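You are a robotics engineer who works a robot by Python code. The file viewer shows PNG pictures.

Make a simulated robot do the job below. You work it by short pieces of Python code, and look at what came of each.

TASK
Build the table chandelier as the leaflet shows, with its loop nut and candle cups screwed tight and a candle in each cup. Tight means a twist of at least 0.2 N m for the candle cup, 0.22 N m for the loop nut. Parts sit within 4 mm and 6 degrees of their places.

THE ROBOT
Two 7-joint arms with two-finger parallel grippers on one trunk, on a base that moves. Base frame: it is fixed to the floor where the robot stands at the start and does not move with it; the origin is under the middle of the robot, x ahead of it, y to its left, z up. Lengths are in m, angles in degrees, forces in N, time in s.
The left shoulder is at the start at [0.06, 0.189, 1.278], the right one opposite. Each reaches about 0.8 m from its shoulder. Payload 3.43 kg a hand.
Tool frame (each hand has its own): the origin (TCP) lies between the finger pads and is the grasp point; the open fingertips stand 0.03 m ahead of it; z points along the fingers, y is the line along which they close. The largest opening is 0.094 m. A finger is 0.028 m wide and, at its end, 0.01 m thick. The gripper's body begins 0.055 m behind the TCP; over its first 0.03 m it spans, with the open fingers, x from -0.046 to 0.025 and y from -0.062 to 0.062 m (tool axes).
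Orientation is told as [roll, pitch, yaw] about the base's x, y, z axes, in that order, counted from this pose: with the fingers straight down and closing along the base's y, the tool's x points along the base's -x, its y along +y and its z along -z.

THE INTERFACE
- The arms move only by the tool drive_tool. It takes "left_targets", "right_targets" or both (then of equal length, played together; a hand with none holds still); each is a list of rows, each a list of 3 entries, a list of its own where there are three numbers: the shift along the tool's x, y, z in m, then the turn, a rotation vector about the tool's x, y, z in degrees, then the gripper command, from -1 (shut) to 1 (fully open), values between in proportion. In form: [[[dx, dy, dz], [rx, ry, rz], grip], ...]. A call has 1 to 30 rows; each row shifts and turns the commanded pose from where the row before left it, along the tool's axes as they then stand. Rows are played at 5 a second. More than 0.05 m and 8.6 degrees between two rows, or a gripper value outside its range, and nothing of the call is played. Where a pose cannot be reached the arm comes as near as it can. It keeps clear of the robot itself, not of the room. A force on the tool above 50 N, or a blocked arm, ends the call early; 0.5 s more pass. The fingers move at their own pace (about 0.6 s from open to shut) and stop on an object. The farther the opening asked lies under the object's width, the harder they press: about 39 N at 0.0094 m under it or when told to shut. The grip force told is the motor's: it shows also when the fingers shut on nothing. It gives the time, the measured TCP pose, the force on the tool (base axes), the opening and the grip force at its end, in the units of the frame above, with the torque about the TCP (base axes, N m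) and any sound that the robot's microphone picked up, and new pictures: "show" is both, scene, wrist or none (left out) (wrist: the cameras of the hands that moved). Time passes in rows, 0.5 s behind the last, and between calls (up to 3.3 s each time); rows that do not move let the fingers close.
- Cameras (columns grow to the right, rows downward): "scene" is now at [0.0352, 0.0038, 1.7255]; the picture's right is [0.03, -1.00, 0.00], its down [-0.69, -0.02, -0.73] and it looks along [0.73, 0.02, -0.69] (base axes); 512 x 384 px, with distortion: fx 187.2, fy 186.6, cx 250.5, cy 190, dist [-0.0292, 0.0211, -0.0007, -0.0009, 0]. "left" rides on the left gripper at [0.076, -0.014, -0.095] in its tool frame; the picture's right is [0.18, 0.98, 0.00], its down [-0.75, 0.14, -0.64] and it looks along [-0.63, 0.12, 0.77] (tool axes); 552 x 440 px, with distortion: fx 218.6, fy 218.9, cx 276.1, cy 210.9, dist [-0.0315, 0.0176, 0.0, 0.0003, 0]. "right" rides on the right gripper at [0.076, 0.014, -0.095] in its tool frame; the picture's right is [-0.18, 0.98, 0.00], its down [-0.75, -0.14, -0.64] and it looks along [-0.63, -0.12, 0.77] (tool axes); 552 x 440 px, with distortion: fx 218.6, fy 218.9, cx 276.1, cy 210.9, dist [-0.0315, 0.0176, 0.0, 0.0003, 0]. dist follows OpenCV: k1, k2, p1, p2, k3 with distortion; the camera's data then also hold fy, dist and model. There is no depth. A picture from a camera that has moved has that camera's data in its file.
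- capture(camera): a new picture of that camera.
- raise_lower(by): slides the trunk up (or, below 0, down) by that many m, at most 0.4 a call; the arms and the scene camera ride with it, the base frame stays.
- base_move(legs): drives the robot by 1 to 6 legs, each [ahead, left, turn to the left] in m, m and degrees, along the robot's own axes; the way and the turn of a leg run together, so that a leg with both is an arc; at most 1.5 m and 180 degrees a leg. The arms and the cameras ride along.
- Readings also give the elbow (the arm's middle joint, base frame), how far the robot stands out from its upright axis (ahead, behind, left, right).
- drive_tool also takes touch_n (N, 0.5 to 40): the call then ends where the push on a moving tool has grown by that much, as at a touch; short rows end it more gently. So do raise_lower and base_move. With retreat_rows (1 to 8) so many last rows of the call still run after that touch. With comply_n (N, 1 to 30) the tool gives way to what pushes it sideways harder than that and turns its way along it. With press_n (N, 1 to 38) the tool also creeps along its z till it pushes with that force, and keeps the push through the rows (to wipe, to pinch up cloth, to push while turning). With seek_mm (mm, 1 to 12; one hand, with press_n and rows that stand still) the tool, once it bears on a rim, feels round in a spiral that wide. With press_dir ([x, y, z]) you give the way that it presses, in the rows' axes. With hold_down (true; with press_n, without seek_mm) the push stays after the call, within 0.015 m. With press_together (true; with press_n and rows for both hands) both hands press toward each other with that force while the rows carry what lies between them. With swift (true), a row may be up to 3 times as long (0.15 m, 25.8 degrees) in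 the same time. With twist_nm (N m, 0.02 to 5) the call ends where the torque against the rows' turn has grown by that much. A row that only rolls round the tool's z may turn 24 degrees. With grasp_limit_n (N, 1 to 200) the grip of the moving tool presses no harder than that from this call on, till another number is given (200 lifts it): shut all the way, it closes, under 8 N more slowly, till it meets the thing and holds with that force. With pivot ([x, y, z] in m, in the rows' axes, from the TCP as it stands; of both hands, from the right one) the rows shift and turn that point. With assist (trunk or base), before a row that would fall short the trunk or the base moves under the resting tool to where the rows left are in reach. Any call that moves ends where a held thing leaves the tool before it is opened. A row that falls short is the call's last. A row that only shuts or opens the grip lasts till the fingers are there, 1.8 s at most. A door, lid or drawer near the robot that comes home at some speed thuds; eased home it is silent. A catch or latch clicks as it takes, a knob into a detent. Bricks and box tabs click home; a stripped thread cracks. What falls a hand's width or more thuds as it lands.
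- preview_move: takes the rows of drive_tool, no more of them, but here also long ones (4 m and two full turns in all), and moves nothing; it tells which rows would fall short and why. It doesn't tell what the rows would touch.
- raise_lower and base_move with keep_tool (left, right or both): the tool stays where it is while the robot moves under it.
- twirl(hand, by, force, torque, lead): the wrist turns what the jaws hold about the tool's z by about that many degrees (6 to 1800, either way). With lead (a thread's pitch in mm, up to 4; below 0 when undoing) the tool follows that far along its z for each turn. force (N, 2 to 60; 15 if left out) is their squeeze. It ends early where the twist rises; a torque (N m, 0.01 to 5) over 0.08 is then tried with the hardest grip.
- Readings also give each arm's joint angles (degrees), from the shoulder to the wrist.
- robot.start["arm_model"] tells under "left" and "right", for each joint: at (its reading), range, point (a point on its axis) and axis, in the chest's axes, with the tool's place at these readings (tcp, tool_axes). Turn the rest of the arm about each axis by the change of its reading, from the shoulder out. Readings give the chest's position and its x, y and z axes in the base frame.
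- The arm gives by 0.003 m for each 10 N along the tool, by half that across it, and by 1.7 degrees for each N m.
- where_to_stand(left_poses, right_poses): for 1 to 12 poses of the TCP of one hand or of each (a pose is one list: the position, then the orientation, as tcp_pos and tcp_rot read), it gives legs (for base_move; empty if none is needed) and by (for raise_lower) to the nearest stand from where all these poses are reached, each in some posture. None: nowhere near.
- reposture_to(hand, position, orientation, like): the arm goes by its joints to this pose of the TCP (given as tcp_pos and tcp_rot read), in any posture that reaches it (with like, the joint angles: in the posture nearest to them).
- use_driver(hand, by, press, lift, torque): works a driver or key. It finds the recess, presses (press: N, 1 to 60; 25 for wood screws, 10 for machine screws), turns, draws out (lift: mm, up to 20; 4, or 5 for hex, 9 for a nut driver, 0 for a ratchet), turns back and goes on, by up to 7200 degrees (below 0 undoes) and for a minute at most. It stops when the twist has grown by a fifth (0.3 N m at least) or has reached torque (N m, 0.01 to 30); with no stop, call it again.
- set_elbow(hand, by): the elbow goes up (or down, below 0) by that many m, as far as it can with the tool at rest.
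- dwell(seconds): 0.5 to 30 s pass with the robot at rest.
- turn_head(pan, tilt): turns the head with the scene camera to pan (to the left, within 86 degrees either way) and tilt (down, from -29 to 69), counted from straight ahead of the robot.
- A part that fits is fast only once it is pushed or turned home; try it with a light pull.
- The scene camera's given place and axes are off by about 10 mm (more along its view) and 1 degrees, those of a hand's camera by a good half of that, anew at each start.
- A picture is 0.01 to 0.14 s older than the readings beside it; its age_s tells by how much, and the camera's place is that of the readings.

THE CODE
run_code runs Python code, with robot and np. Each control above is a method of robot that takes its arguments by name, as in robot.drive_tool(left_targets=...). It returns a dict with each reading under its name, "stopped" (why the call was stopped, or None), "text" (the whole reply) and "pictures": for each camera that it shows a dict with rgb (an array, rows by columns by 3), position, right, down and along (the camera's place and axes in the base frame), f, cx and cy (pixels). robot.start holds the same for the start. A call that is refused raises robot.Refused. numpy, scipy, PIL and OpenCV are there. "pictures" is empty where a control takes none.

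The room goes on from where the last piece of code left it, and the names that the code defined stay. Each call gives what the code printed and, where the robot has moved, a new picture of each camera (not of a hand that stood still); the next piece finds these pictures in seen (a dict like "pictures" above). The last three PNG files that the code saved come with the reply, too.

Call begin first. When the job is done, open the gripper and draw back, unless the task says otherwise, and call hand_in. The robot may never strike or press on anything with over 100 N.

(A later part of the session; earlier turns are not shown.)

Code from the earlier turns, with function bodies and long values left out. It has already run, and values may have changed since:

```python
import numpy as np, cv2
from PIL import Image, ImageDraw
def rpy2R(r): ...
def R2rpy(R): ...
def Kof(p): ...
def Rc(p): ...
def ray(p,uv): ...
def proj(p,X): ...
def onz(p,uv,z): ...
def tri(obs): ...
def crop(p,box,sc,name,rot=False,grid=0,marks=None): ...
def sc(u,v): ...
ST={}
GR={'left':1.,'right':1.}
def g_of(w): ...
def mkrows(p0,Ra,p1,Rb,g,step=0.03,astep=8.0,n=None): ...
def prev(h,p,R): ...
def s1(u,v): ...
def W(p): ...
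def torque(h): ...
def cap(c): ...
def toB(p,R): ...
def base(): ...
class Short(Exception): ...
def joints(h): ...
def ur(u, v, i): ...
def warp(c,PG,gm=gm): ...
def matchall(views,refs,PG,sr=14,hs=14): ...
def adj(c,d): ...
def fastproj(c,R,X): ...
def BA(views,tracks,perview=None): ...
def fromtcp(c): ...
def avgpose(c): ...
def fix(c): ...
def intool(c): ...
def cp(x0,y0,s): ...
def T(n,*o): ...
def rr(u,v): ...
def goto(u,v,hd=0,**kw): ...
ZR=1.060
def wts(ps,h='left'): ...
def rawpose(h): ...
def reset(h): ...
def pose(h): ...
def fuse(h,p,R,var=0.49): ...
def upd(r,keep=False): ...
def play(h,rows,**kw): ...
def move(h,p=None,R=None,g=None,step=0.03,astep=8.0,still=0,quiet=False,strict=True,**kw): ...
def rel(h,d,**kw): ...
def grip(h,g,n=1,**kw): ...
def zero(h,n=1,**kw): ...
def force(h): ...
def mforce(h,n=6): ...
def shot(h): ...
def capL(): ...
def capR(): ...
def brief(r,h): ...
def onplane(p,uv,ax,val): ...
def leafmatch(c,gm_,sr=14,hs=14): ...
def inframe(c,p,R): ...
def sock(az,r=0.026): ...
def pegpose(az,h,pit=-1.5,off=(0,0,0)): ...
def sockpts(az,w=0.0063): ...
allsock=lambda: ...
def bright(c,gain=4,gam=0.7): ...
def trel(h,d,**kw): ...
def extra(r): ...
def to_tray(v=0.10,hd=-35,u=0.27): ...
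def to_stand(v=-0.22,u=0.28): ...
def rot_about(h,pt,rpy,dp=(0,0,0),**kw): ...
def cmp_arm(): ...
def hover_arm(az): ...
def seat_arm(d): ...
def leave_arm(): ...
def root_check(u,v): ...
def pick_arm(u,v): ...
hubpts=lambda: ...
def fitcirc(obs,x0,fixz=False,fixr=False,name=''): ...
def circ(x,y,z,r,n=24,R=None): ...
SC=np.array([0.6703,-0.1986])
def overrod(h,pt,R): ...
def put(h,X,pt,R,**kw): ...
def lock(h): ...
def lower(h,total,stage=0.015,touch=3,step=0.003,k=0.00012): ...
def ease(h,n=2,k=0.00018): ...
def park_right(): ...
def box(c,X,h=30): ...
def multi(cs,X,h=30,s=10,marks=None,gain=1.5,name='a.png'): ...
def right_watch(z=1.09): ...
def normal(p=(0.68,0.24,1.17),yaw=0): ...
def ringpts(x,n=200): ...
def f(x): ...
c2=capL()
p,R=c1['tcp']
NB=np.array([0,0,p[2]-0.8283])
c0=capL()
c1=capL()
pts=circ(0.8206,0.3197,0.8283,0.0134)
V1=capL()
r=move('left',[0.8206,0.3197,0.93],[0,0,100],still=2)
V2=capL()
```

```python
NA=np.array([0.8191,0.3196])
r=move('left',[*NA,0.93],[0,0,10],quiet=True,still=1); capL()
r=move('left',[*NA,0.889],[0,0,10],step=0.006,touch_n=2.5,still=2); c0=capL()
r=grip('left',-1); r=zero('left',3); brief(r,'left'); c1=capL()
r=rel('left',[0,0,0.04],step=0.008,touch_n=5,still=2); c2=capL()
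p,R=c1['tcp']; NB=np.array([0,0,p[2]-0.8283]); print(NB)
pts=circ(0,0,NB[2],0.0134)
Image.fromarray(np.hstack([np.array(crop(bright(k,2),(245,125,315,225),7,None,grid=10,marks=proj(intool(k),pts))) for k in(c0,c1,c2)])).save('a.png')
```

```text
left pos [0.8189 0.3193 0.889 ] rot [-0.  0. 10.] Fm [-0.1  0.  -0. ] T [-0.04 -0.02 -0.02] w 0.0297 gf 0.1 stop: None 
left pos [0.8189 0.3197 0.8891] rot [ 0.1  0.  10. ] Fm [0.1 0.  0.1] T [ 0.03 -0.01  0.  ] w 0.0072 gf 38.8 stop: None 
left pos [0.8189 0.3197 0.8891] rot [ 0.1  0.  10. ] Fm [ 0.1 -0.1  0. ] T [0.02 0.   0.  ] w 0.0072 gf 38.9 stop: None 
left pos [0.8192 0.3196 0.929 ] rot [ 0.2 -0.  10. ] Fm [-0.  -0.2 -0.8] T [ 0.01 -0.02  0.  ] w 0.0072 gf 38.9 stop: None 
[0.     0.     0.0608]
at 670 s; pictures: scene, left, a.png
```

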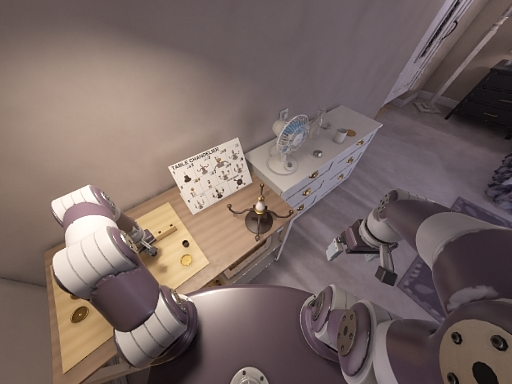

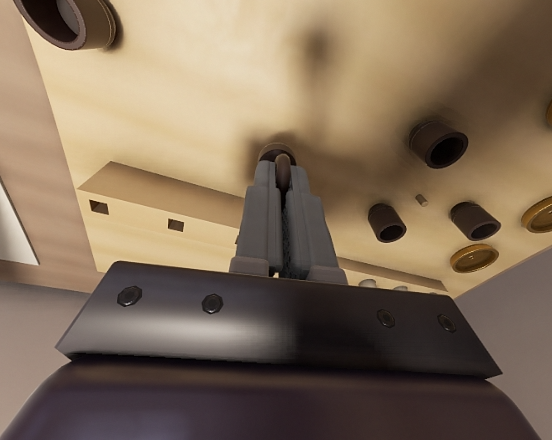

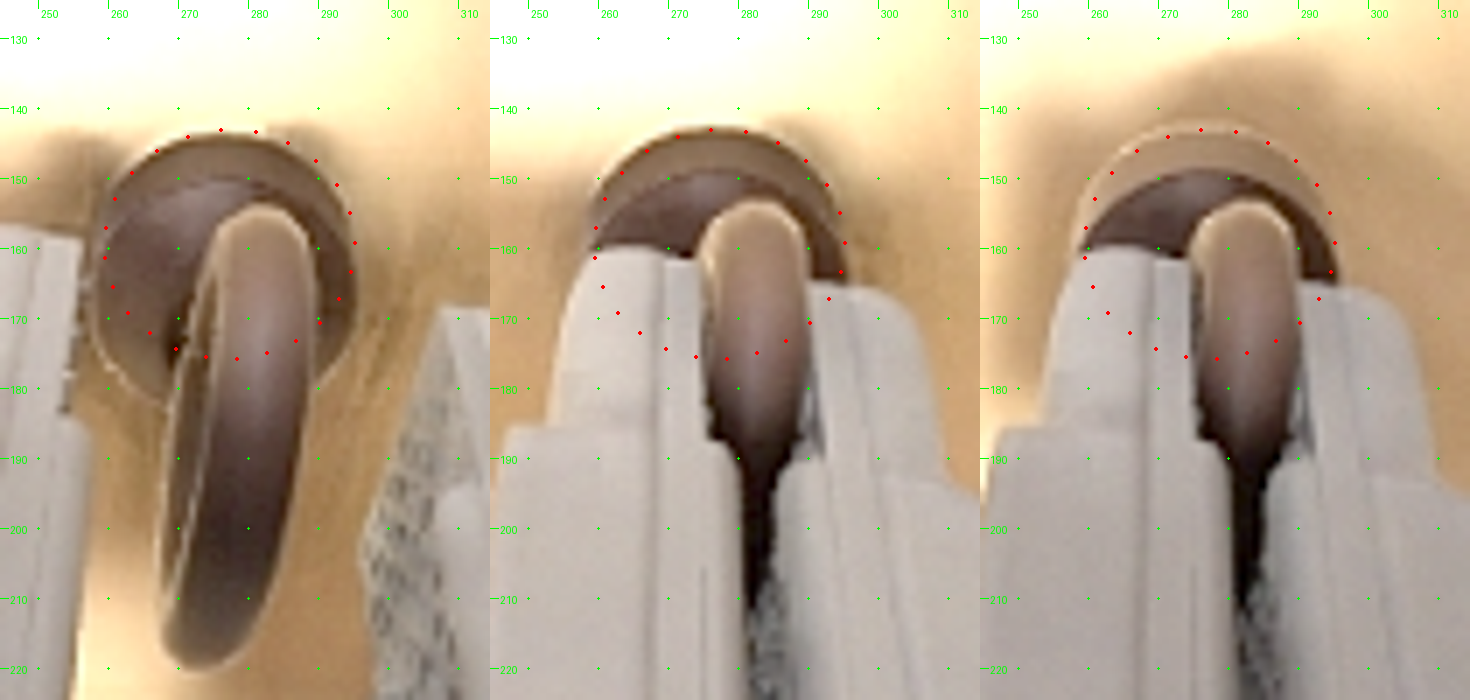

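```python
r=rel('left',[0,0,0.06],quiet=True)
r=move('left',[0.74,0.22,1.19],[0,0,-20],quiet=True)
goto(0.265,0.12,-38); to_stand()
right_watch(); reset('left'); print(ST['chest position'])
RN=rpy2R([0,0,0])
r=put('left',[SC[0],SC[1],ZR+0.05],NB,RN,quiet=True); capL(); joints('left')
r=put('left',[SC[0],SC[1],ZR+0.02],NB,RN,step=0.01,quiet=True,still=1); capL()
r=put('left',[SC[0],SC[1],ZR+0.005],NB,RN,step=0.005,touch_n=3,still=3); c=capL(); q=capR()
p,R=pose('left')
a,b=multi([c,q],p+R@NB,h=30,s=12,marks=[p+R@(NB+[0,0,k]) for k in(-0.01,0,0.005,0.025,0.04)])
```

```text
base (array([0.262, 0.119]), -37.9) None {} F [-1.2  0.2 -1. ] [0.6 0.2 0. ]
base (array([0.272, 0.114]), 0.5) None {} F [ 0.6  0.1 -1.1] [-0.1 -0.5  0.2]
base (array([ 0.275, -0.217]), 0.1) None {} F [-0.6 -0.1 -1.2] [ 0.6 -0.3  0.4]
[0.328, -0.1282, 1.2867]
[-27.1, 15.0, 21.9, 100.9, 0.1, 42.0, 26.9] elbow [ 0.483 -0.101  1.554] chest z 1.2934
left pos [ 0.6704 -0.1988  1.1262] rot [ 0.   0.  -0.1] Fm [-0.1  0.1 -1.2] T [ 0.01 -0.03  0.01] w 0.0072 gf 39.1 stop: None
at 690 s; pictures: scene, right, left, a.png
```

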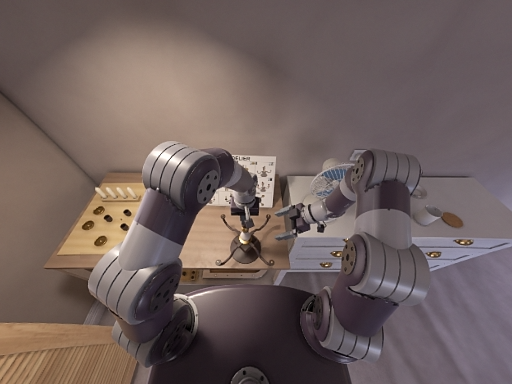

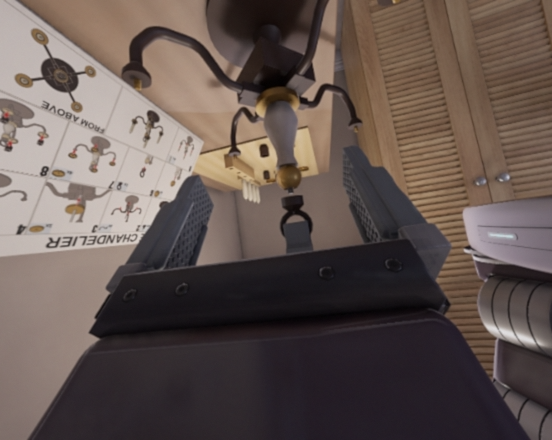

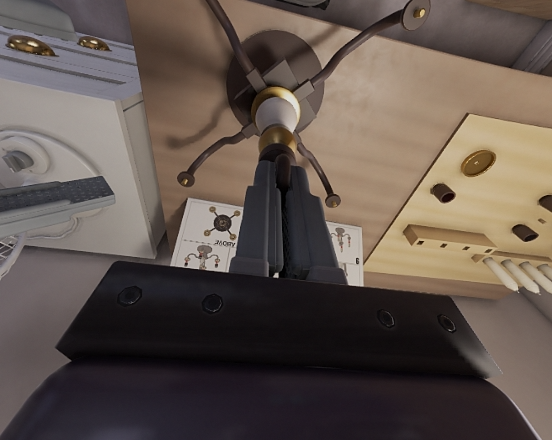

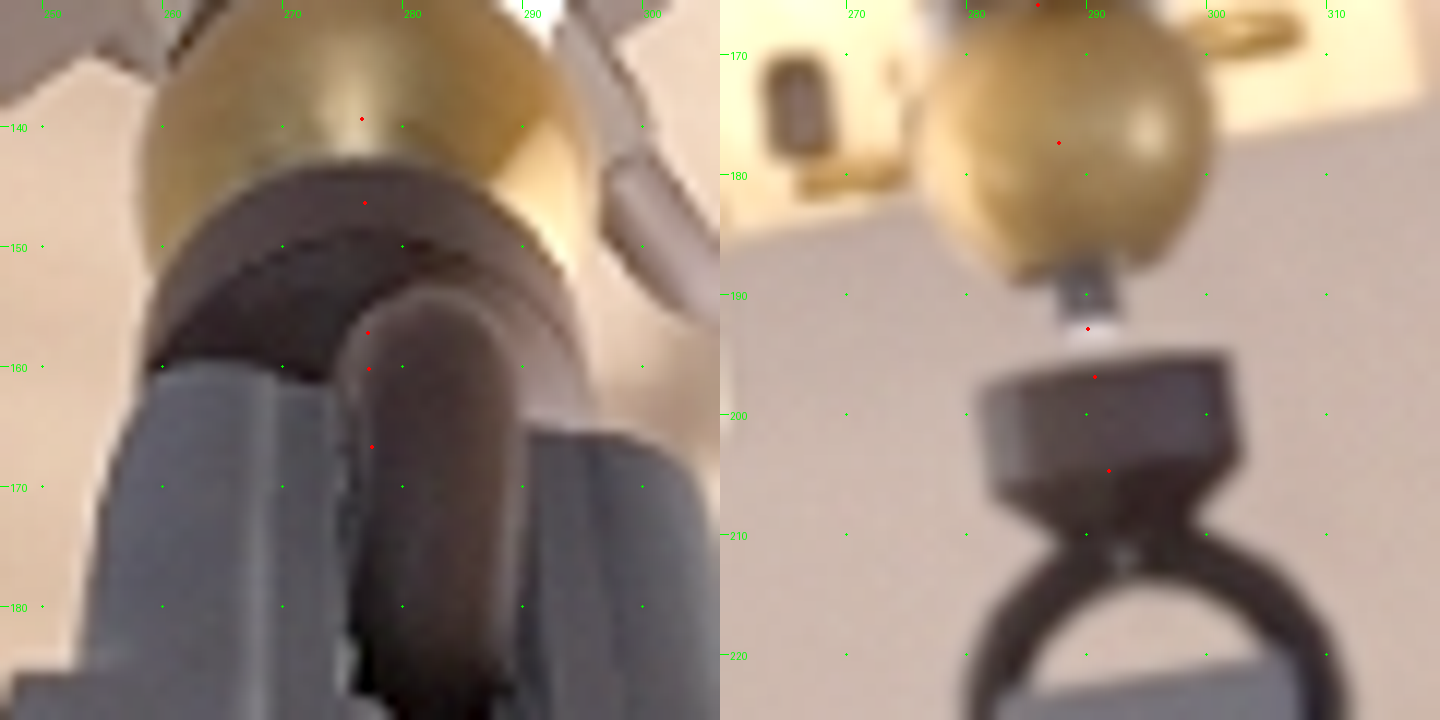

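```python
def spin(h,deg,dz=0,per=20,g=None,**kw):
    n=int(np.ceil(abs(deg)/per)); g=GR[h] if g is None else g
    return play(h,[[[0,0,dz/n],[0,0,deg/n],float(g)]]*n,**kw)
r=rel('left',[0.0005,0,0],quiet=True)
r=spin('left',-125); r=zero('left',3); brief(r,'left'); joints('left'); c=capL(); q=capR()
p,R=pose('left')
a,b=multi([c,q],p+R@NB,h=30,s=12,marks=[p+R@(NB+[0,0,k]) for k in(-0.01,0,0.005,0.025,0.04)])
```

```text
left pos [ 0.6704 -0.1985  1.1264] rot [  0.   -0.1 124.8] Fm [ 0.1 -0.1 -1. ] T [-0.03  0.03 -0.01] w 0.0072 gf 39.0 stop: None 
[-27.5, 19.0, 25.5, 100.0, 0.0, 35.5, 152.0] elbow [ 0.504 -0.111  1.535] chest z 1.2934
at 693 s; pictures: scene, left, a.png
```

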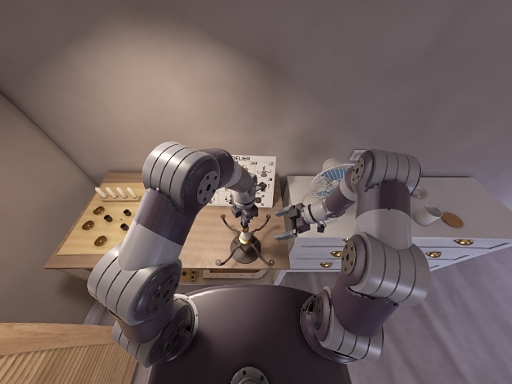

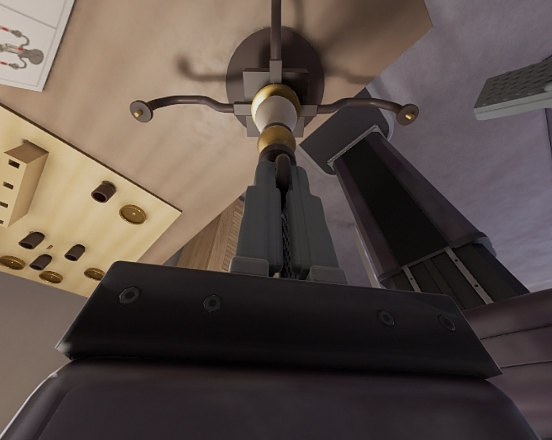

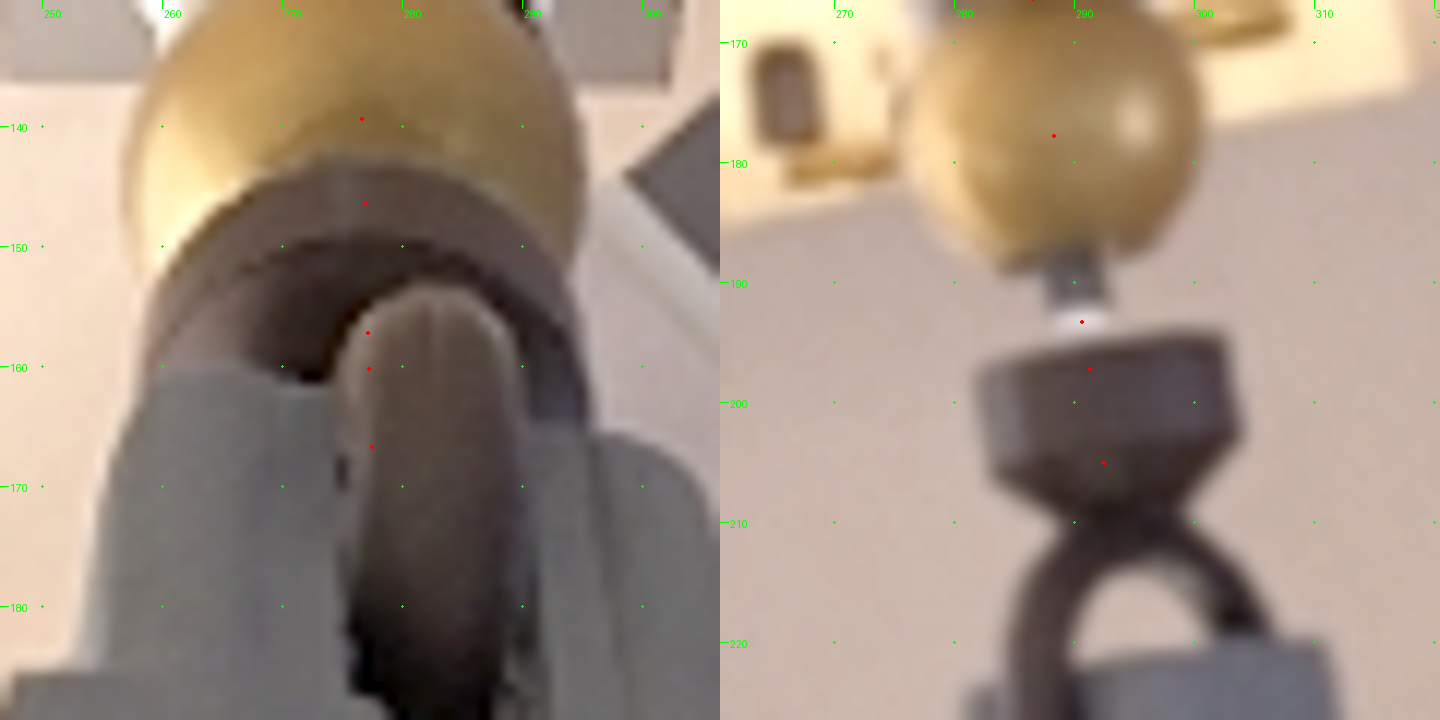

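```python
r=rel('left',[0.0011,0,-0.001],still=2,quiet=True); c0=capL(); q0=capR()
r=rel('left',[0,0,-0.010],step=0.001,touch_n=2.5,still=3)
c=capL(); q=capR(); p,R=pose('left'); print('nut bottom',p+R@NB)
_=multi([c0,q0,q],p+R@NB,h=24,s=12,marks=[p+R@(NB+[0,0,k]) for k in(-0.01,0,0.005,0.025,0.04)])
```

```text
left pos [ 0.6721 -0.1988  1.1212] rot [  0.    0.  124.7] F [ 4.4 -0.5  0.4] T [ 0.03 -0.03 -0.02] w 0.0072 gf 39.2 stop: stopped in row 7 (left hand): the force on the tool changed by as much as was asked; the commanded pose now lies on the row's line, as far along as the tool got 
nut bottom [ 0.6708 -0.1989  1.0602]
at 696 s; pictures: scene, left, a.png
```

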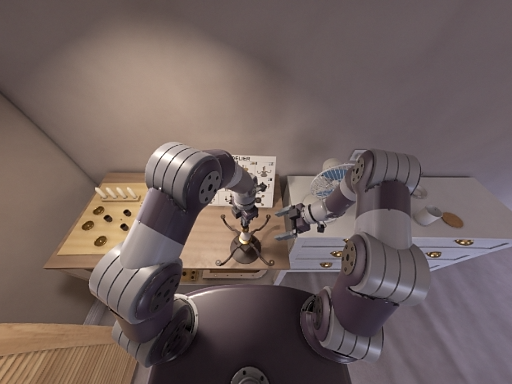

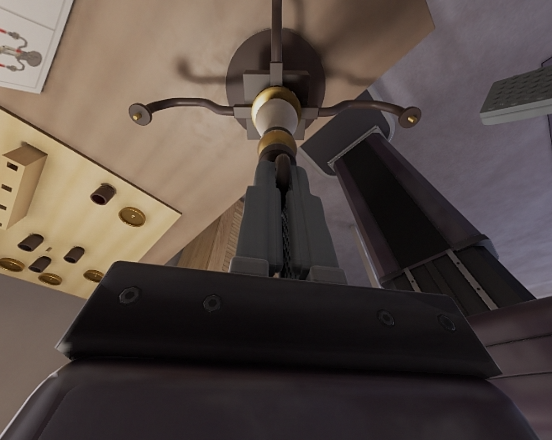

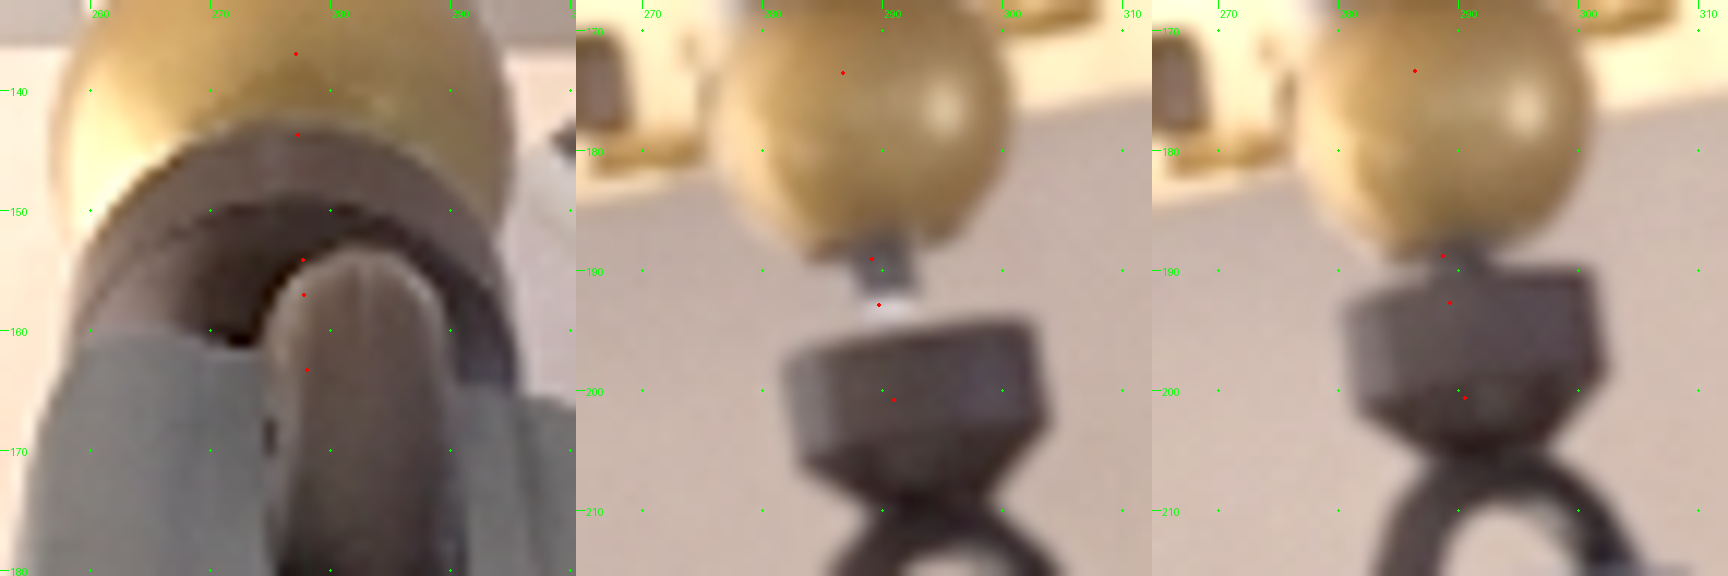

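```python
ease('left',4)
r=rel('left',[0,0,-0.004],step=0.0007,touch_n=3,still=3)
ease('left',3); q=capR(); p,R=pose('left'); print('nut bottom',p+R@NB)
_=multi([q],p+R@NB,h=24,s=14)
```

```text
eased [-0.1 -0.5 -0.8]
left pos [ 0.6722 -0.1987  1.1212] rot [  0.   -0.1 124.7] F [ 0.2 -1.  -0.4] T [ 0.02  0.04 -0.02] w 0.0072 gf 39.3 stop: stopped in row 4 (left hand): the force on the tool changed by as much as was asked; the commanded pose now lies on the row's line, as far along as the tool got 
eased [-0.4 -0.7 -0.5]
nut bottom [ 0.672  -0.199   1.0604]
at 707 s; pictures: scene, a.png
```

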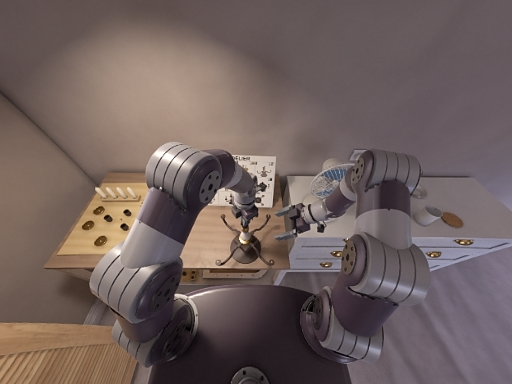

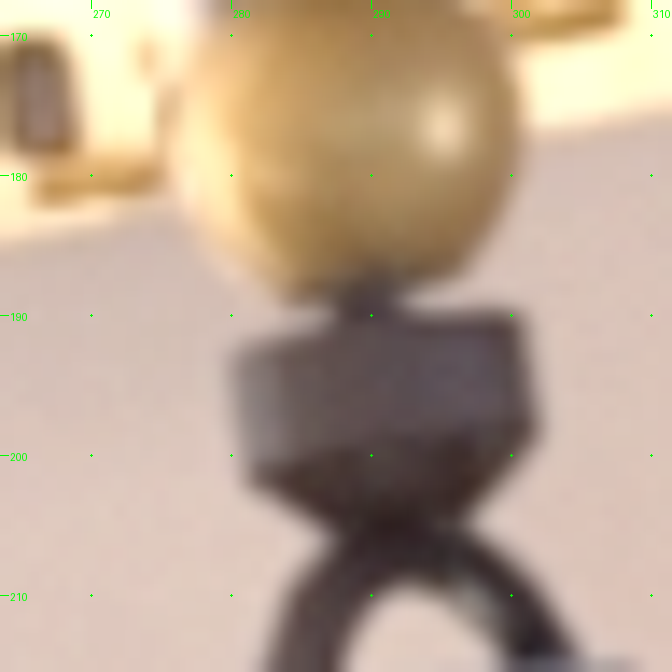

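```python
for i in range(3):
    r=spin('left',100,per=12,press_n=3,twist_nm=0.15); brief(r,'left')
    if r['stopped']: break
r=zero('left',5); brief(r,'left'); joints('left')
q=capR(); p,R=pose('left'); _=multi([q],[*SC,1.06],h=24,s=14)
```

```text
left pos [ 0.6709 -0.1988  1.1202] rot [ 0.1  0.1 24.5] F [-3.  -0.9 -0.5] T [-0.04 -0.05  0.04] w 0.0072 gf 38.2 stop: None 
left pos [ 0.6703 -0.1987  1.1205] rot [  0.    0.  -75.2] F [-2.3  4.6  1.3] T [-0.02 -0.07  0.03] w 0.0072 gf 38.7 stop: None 
left pos [ 0.6703 -0.1991  1.1188] rot [  -0.2    0.  -175.2] F [0.  2.9 3.3] T [ 0.02 -0.01 -0.01] w 0.0072 gf 39.3 stop: None 
left pos [ 0.6703 -0.1991  1.1188] rot [  -0.2    0.  -175.2] Fm [-0.2  2.1  2.5] T [ 0.   -0.02  0.02] w 0.0072 gf 39.2 stop: None 
[-27.5, 19.7, 26.7, 98.7, -0.4, 35.0, -147.7] elbow [ 0.507 -0.114  1.528] chest z 1.2933
at 715 s; pictures: scene, left, a.png
```

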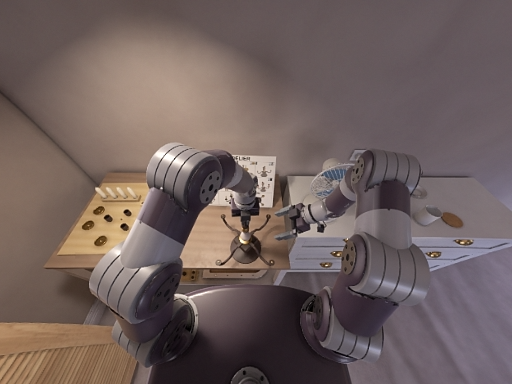

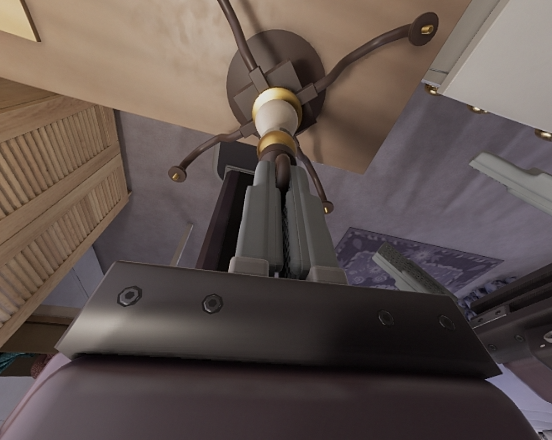

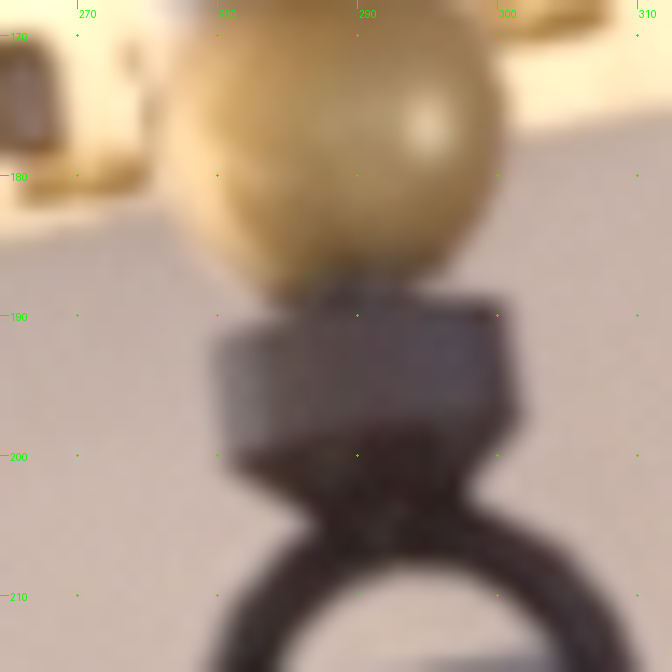

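```python
r=rel('left',[-0.0002,0.0003,0.0008],still=5)
r=rel('left',[0,0,0.0012],step=0.0005,touch_n=4,still=5)
```

```text
left pos [ 0.6701 -0.1988  1.1196] rot [  -0.2    0.  -175.2] Fm [-0.3  2.  -0.5] T [-0.04 -0.03 -0.03] w 0.0072 gf 38.9 stop: None 
left pos [ 0.6701 -0.1988  1.1208] rot [  -0.2    0.  -175.2] Fm [-0.5  4.1 -0.6] T [-0.   -0.04 -0.02] w 0.0072 gf 39.2 stop: None
at 718 s; pictures: scene
```

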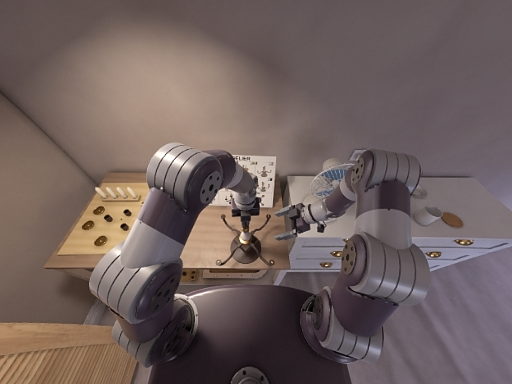

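```python
q2=capR(); print(rawpose('left')[0]); _=multi([q,q2],[*SC,1.06],h=24,s=14)
```

```text
[ 0.6702 -0.1992  1.1188]
at 718 s; pictures: a.png
```

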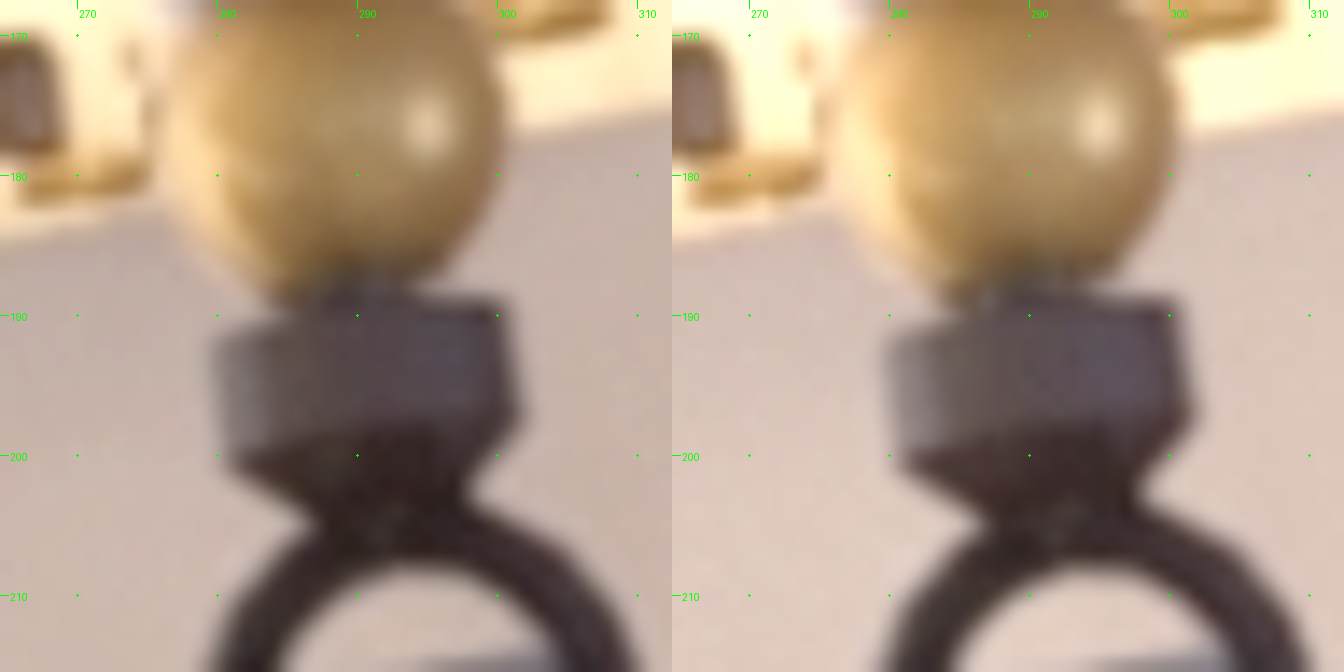

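```python
ease('left',3)
r=rel('left',[0,0,0.001],step=0.0005,still=6)
r=rel('left',[0,0,0.0007],step=0.0005,still=6)
q2=capR(); _=multi([q,q2],[*SC,1.06],h=24,s=14)
```

```text
eased [-0.9 -0.5 -3.9]
left pos [ 0.6697 -0.1981  1.1218] rot [  -0.2    0.  -175.2] Fm [ -1.6  -0.6 -10.2] T [-0.04 -0.02  0.02] w 0.0072 gf 38.7 stop: None 
left pos [ 0.6702 -0.199   1.1188] rot [  -0.3   -0.1 -175.1] Fm [  0.9  -0.6 -10.5] T [-0.04 -0.05 -0.01] w 0.0072 gf 38.9 stop: None
at 726 s; pictures: scene, a.png
```

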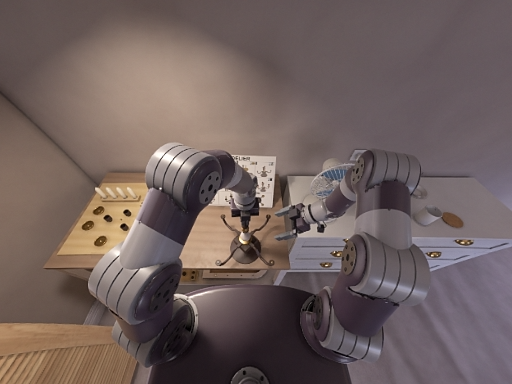

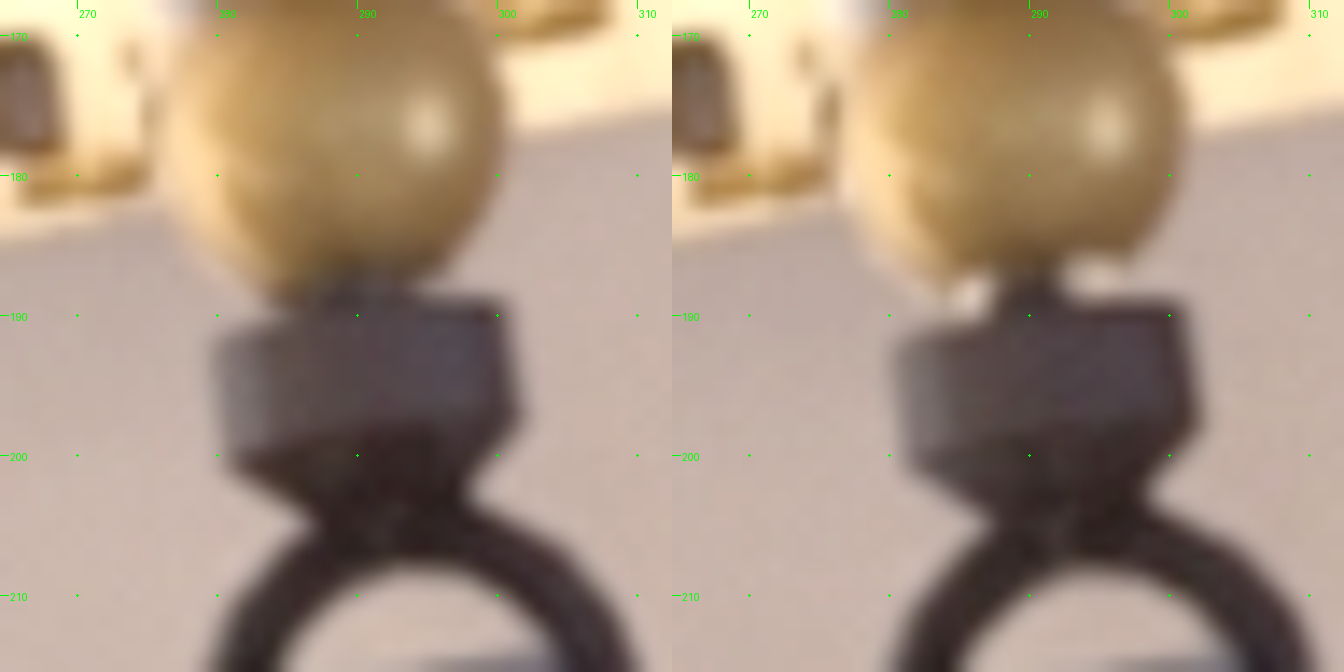

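```python
r=rel('left',[0,0,-0.003],step=0.001,still=6)
ease('left',3)
r=grip('left',g_of(0.056)); c=capL()
r=spin('left',-180,per=22); r=zero('left',2); brief(r,'left'); c2=capL(); q2=capR()
p,R=pose('left')
_=multi([c,c2,q2],[*SC,1.075],h=40,s=7,marks=[p+R@np.array([0,0,k]) for k in(0.02,0.04,0.06,0.08)])
```

```text
left pos [ 0.6702 -0.199   1.1158] rot [  -0.3   -0.1 -175.1] Fm [-0.8 -0.3 -0.4] T [-0.02 -0.07  0.01] w 0.0072 gf 38.8 stop: None 
eased [ 2.7 -0.  -0.8]
left pos [ 0.6705 -0.1987  1.1175] rot [  -0.4   -0.2 -175.1] Fm [ 1.  -0.1 -0.3] T [-0.03 -0.    0.04] w 0.0564 gf 0.0 stop: None 
left pos [ 0.6715 -0.1979  1.1199] rot [0.3 0.4 5.1] Fm [-0.4  0.1  0.2] T [-0.01 -0.05  0.03] w 0.0564 gf 0.0 stop: None
at 737 s; pictures: scene, left, a.png
```

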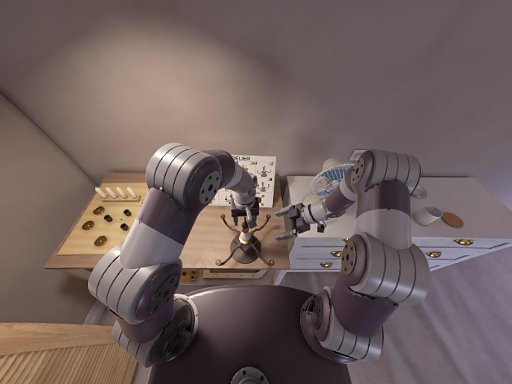

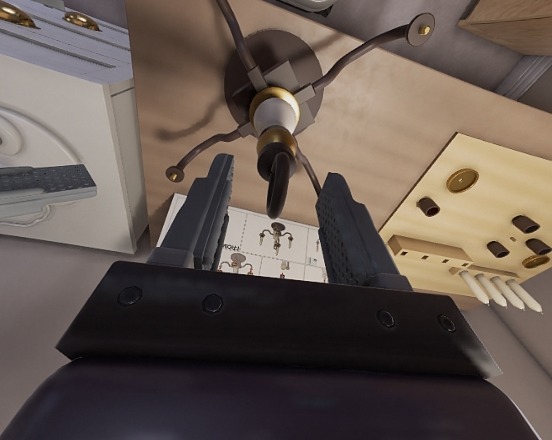

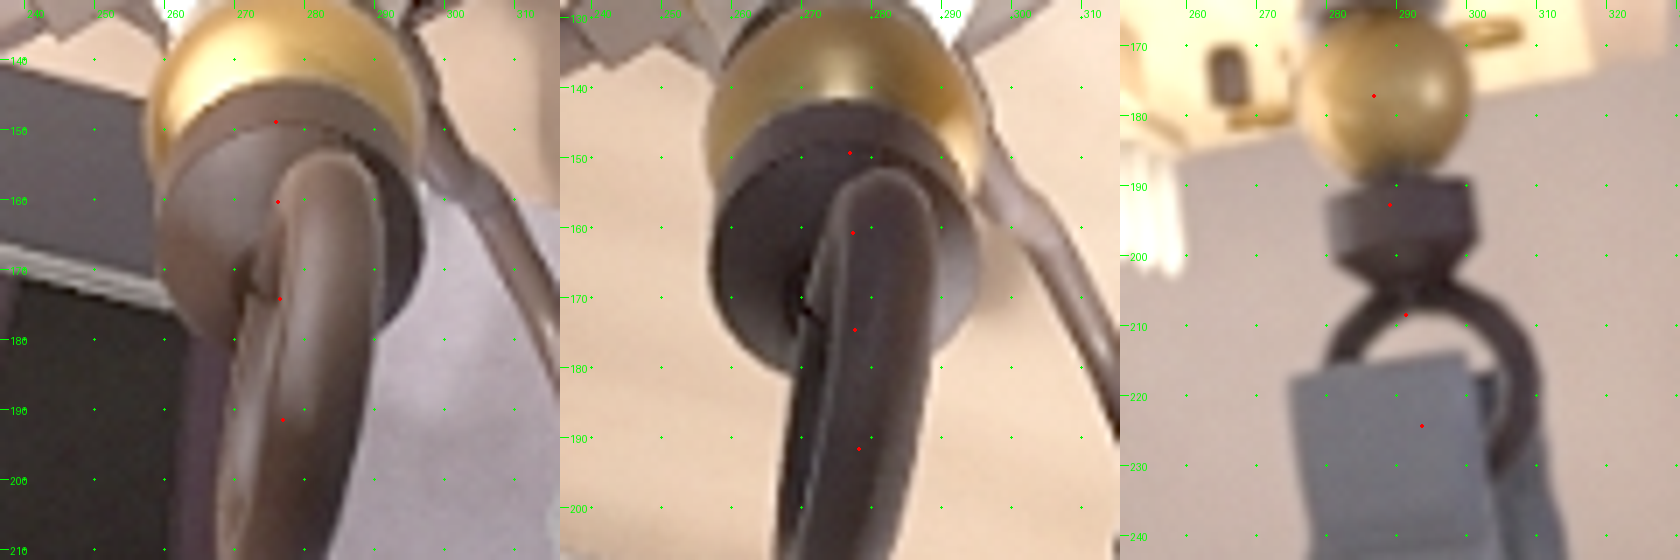

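```python
r=trel('left',[0.0008,-0.0007,0],still=1,quiet=True)
def half(limit=0.13,press=2):
    grip('left',-1); ease('left',2)
    r=spin('left',180,per=12,press_n=press,twist_nm=limit); brief(r,'left')
    if r['stopped']: return False
    play('left',[[[0,0,0],[0,0,0],g_of(0.056)]]); spin('left',-180,per=22); zero('left',1); return True
for i in range(3):
    ok=half()
    if not ok: break
c2=capL(); q2=capR(); p,R=pose('left'); print(p,R2rpy(R))
_=multi([c2,q2],[*SC,1.075],h=40,s=8,marks=[p+R@np.array([0,0,k]) for k in(0.02,0.04,0.06,0.08)])
```

```text
left pos [ 0.6711 -0.1987  1.1198] rot [0.3 0.4 5. ] Fm [ 0.2 -0.2  0.4] T [-0.04 -0.06  0.01] w 0.0074 gf 39.4 stop: None 
eased [-0.3 -0.3 -0.2]
left pos [ 0.6715 -0.1986  1.118 ] rot [  -0.3    0.1 -175.5] F [2.4 0.1 1.7] T [-0.01 -0.2   0.03] w 0.0074 gf 38.8 stop: None 
left pos [ 0.6708 -0.1992  1.1182] rot [0.3 0.2 4.9] Fm [-0.3  0.  -0.3] T [ 0.02  0.03 -0.04] w 0.0076 gf 38.8 stop: None 
eased [-0.5 -0.2  0.2]
left pos [ 0.6722 -0.1985  1.1168] rot [   0.1    0.1 -175.3] F [ 2.6 -0.5  0.1] T [-0.09 -0.02  0.04] w 0.0076 gf 39.5 stop: None 
left pos [ 0.671  -0.1995  1.117 ] rot [0.1 0.1 4.9] Fm [ 0.2 -0.2 -0.1] T [-0.01 -0.04  0.02] w 0.0074 gf 39.1 stop: None 
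eased [ 0.2 -0.6 -0.1]
left pos [ 0.6723 -0.199   1.1169] rot [  -0.2    0.2 -175.6] F [2.3 2.7 2.8] T [ 0.01 -0.01  0.04] w 0.0074 gf 39.7 stop: None 
[ 0.6713 -0.1982  1.1157] [0.2503 0.4039 4.8401]
at 766 s; pictures: scene, left, a.png
```

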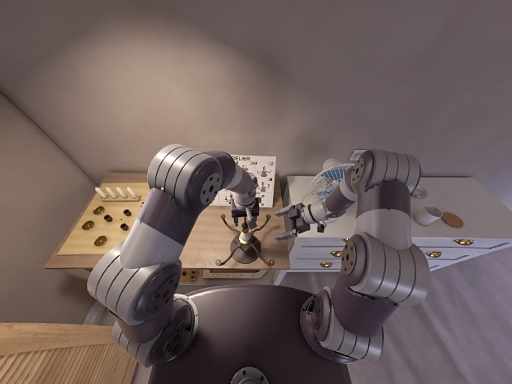

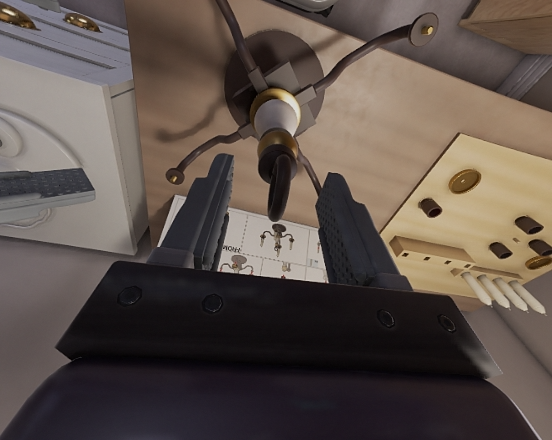

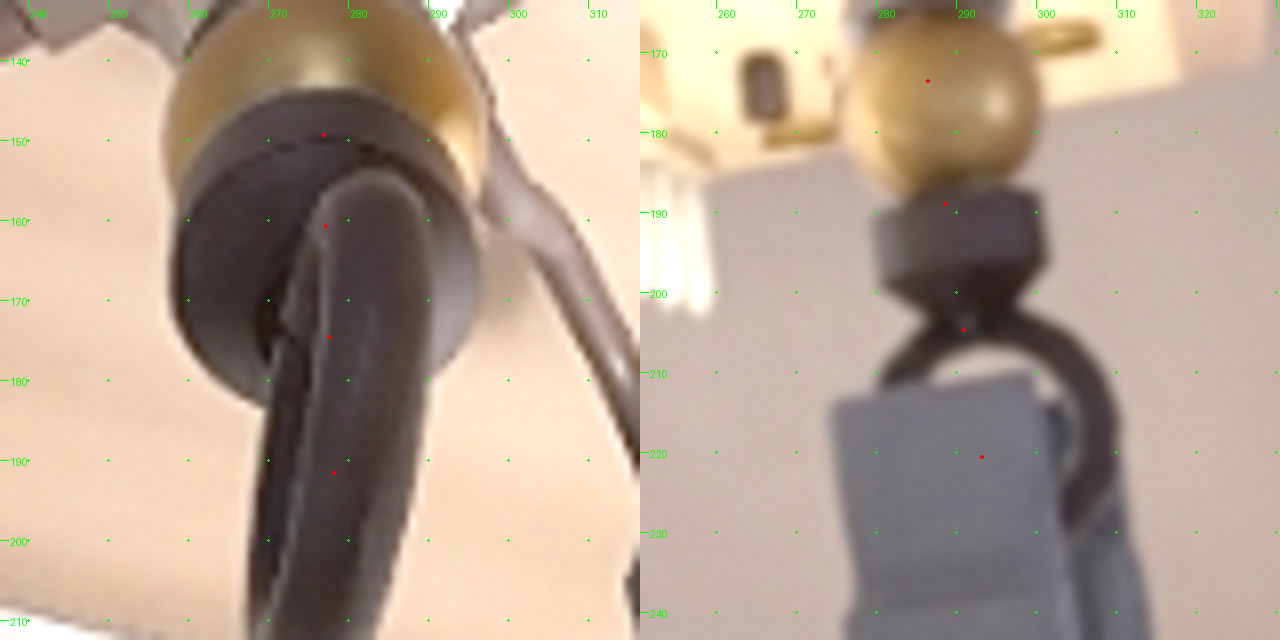

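```python
def half(limit=0.12,press=2):
    grip('left',-1); ease('left',2)
    r=spin('left',180,per=6,press_n=press,twist_nm=limit); brief(r,'left')
    if r['stopped']: return False
    play('left',[[[0,0,0],[0,0,0],g_of(0.056)]]); spin('left',-180,per=22); zero('left',1); return True
for i in range(5):
    ok=half()
    if not ok: break
def mtorque(h,n=6):
    t=[]
    for i in range(n): zero(h,1); t.append(torque(h))
    return np.mean(t,0)
print('T',mtorque('left').round(3))
c2=capL(); q2=capR(); p,R=pose('left'); print(p,R2rpy(R))
_=multi([c2,q2],[*SC,1.075],h=40,s=8)
```

```text
left pos [ 0.671  -0.1986  1.116 ] rot [0.2 0.3 4.8] Fm [ 0.9 -0.6  0.1] T [-0.03 -0.    0.01] w 0.0075 gf 39.0 stop: None 
eased [ 2.5 -0.4  2.1]
left pos [ 0.6718 -0.199   1.1159] rot [   0.     0.2 -175. ] F [2.3 2.6 1.9] T [-0.02 -0.07  0.04] w 0.0075 gf 39.1 stop: None 
left pos [ 0.6695 -0.1995  1.1145] rot [0.1 0.1 5. ] Fm [-0.3  0.4 -0.2] T [-0.12  0.01 -0.02] w 0.0075 gf 38.9 stop: None 
eased [-0.9  2.2  0.1]
left pos [ 0.6716 -0.1986  1.1139] rot [   0.     0.2 -175. ] F [2.5 2.2 1.2] T [ 0.   -0.31  0.02] w 0.0075 gf 38.7 stop: None 
left pos [ 0.6708 -0.1982  1.1129] rot [0.1 0.2 4.9] Fm [ 0.1  0.8 -0.1] T [-0.03  0.03 -0.03] w 0.0076 gf 38.5 stop: None 
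eased [-0.  -0.3  2.3]
left pos [ 0.6719 -0.1994  1.1117] rot [   0.     0.1 -175.3] F [ 2.5 -0.8  2.4] T [-0.01  0.07  0.02] w 0.0076 gf 38.6 stop: None 
left pos [ 0.6695 -0.1987  1.1137] rot [0.1 0.2 4.9] Fm [-0.1  0.3  0.9] T [-0.02 -0.04 -0.01] w 0.0075 gf 38.7 stop: None 
eased [-0.5  0.3  2.3]
left pos [ 0.6721 -0.1986  1.1134] rot [   0.     0.2 -175. ] F [3.9 0.  2.8] T [ 0.03 -0.22  0.09] w 0.0075 gf 38.8 stop: None 
left pos [ 0.6712 -0.1989  1.1106] rot [0.1 0.1 4.9] Fm [-0.1  0.4  0.3] T [-0.04 -0.06  0.04] w 0.0077 gf 39.2 stop: None 
eased [-0.5 -0.6 -0.1]
left pos [ 0.6711 -0.1988  1.1104] rot [  0.3   0.  -29.7] F [-0.7  0.   0. ] T [-0.02  0.03 -0.1 ] w 0.0077 gf 39.4 stop: stopped in row 7 (left hand): the torque grew by the amount asked; the commanded pose is now the measured one 
T [-0.029 -0.035 -0.073]
[ 0.6706 -0.1983  1.1103] [  0.2087  -0.0367 -29.5762]
at 834 s; pictures: scene, left, a.png
```

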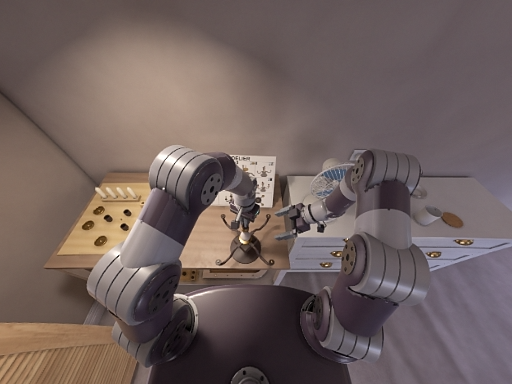

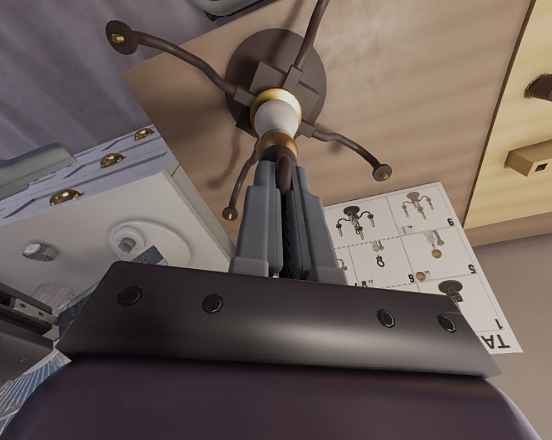

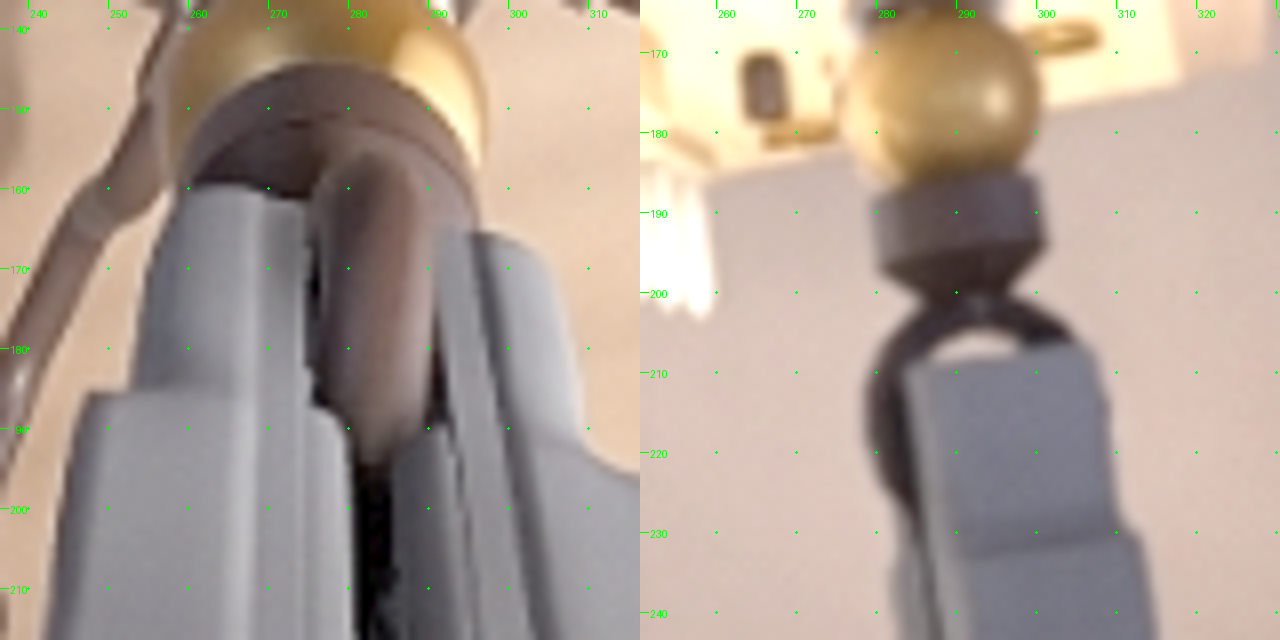

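```python
def imshift(c0,c1,bx):
    x0,y0,x1,y1=bx; g0=cv2.cvtColor(c0['rgb'][y0:y1,x0:x1],cv2.COLOR_RGB2GRAY).astype(np.float32); g1=cv2.cvtColor(c1['rgb'][y0:y1,x0:x1],cv2.COLOR_RGB2GRAY).astype(np.float32)
    try: _,wm=cv2.findTransformECC(g0,g1,np.eye(2,3,dtype=np.float32),cv2.MOTION_TRANSLATION); return wm[:,2].round(2)
    except Exception: return None
qref=capR()
for i in range(12):
    r=spin('left',3,per=1.5); t=mtorque('left',4); qq=capR()
    print(i,R2rpy(rawpose('left')[1])[2].round(1),'T',t.round(3),'F',force('left').round(1),'w',ST['left_grip_width'],'seat shift',imshift(qref,qq,(115,50,160,95)),extra(r))
    if t[2]>0.29: break
```

```text
0 -32.3 T [ 0.014 -0.015  0.078] F [-0.9  1.6  1.9] w 0.0077 seat shift [-0.51 -0.47] {}
1 -35.3 T [-0.033 -0.042  0.058] F [-1.3  1.9  1.8] w 0.0077 seat shift [-0.52 -0.48] {}
2 -38.6 T [-0.022 -0.022  0.068] F [ 0.2 -1.   1.8] w 0.0077 seat shift [-0.06 -0.07] {}
3 -41.1 T [-0.041 -0.024  0.293] F [-1.7 -1.1  2.4] w 0.0077 seat shift [-0.03 -0.06] {}
at 841 s; pictures: scene, left
```

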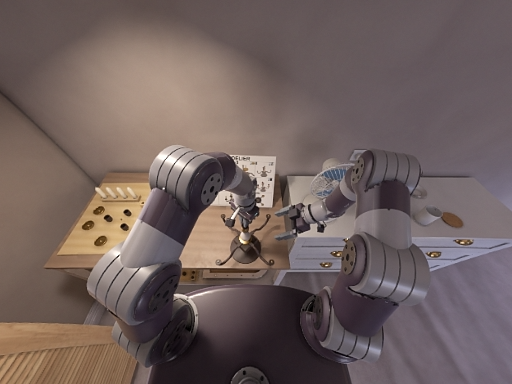

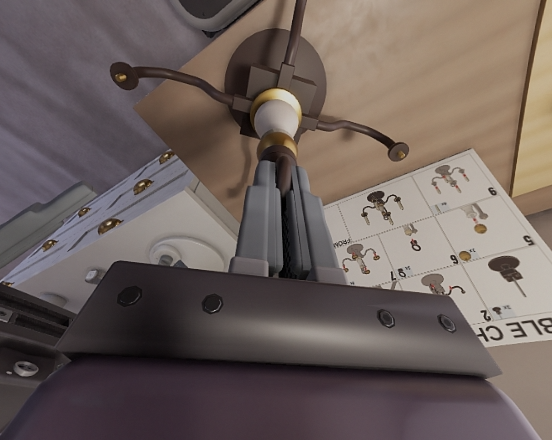

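```python
for i in range(4):
    r=spin('left',0.7,per=0.7); t=mtorque('left',6); qq=capR()
    print(i,R2rpy(rawpose('left')[1])[2].round(1),'T',t.round(3),'F',force('left').round(1),'w',ST['left_grip_width'],'seat shift',imshift(qref,qq,(115,50,160,95)),extra(r))
    if t[2]>0.35: break
```

```text
0 -41.2 T [-0.022 -0.046  0.462] F [-0.8  1.2  0.1] w 0.0077 seat shift [-0.44 -0.49] {}
at 843 s; pictures: scene
```

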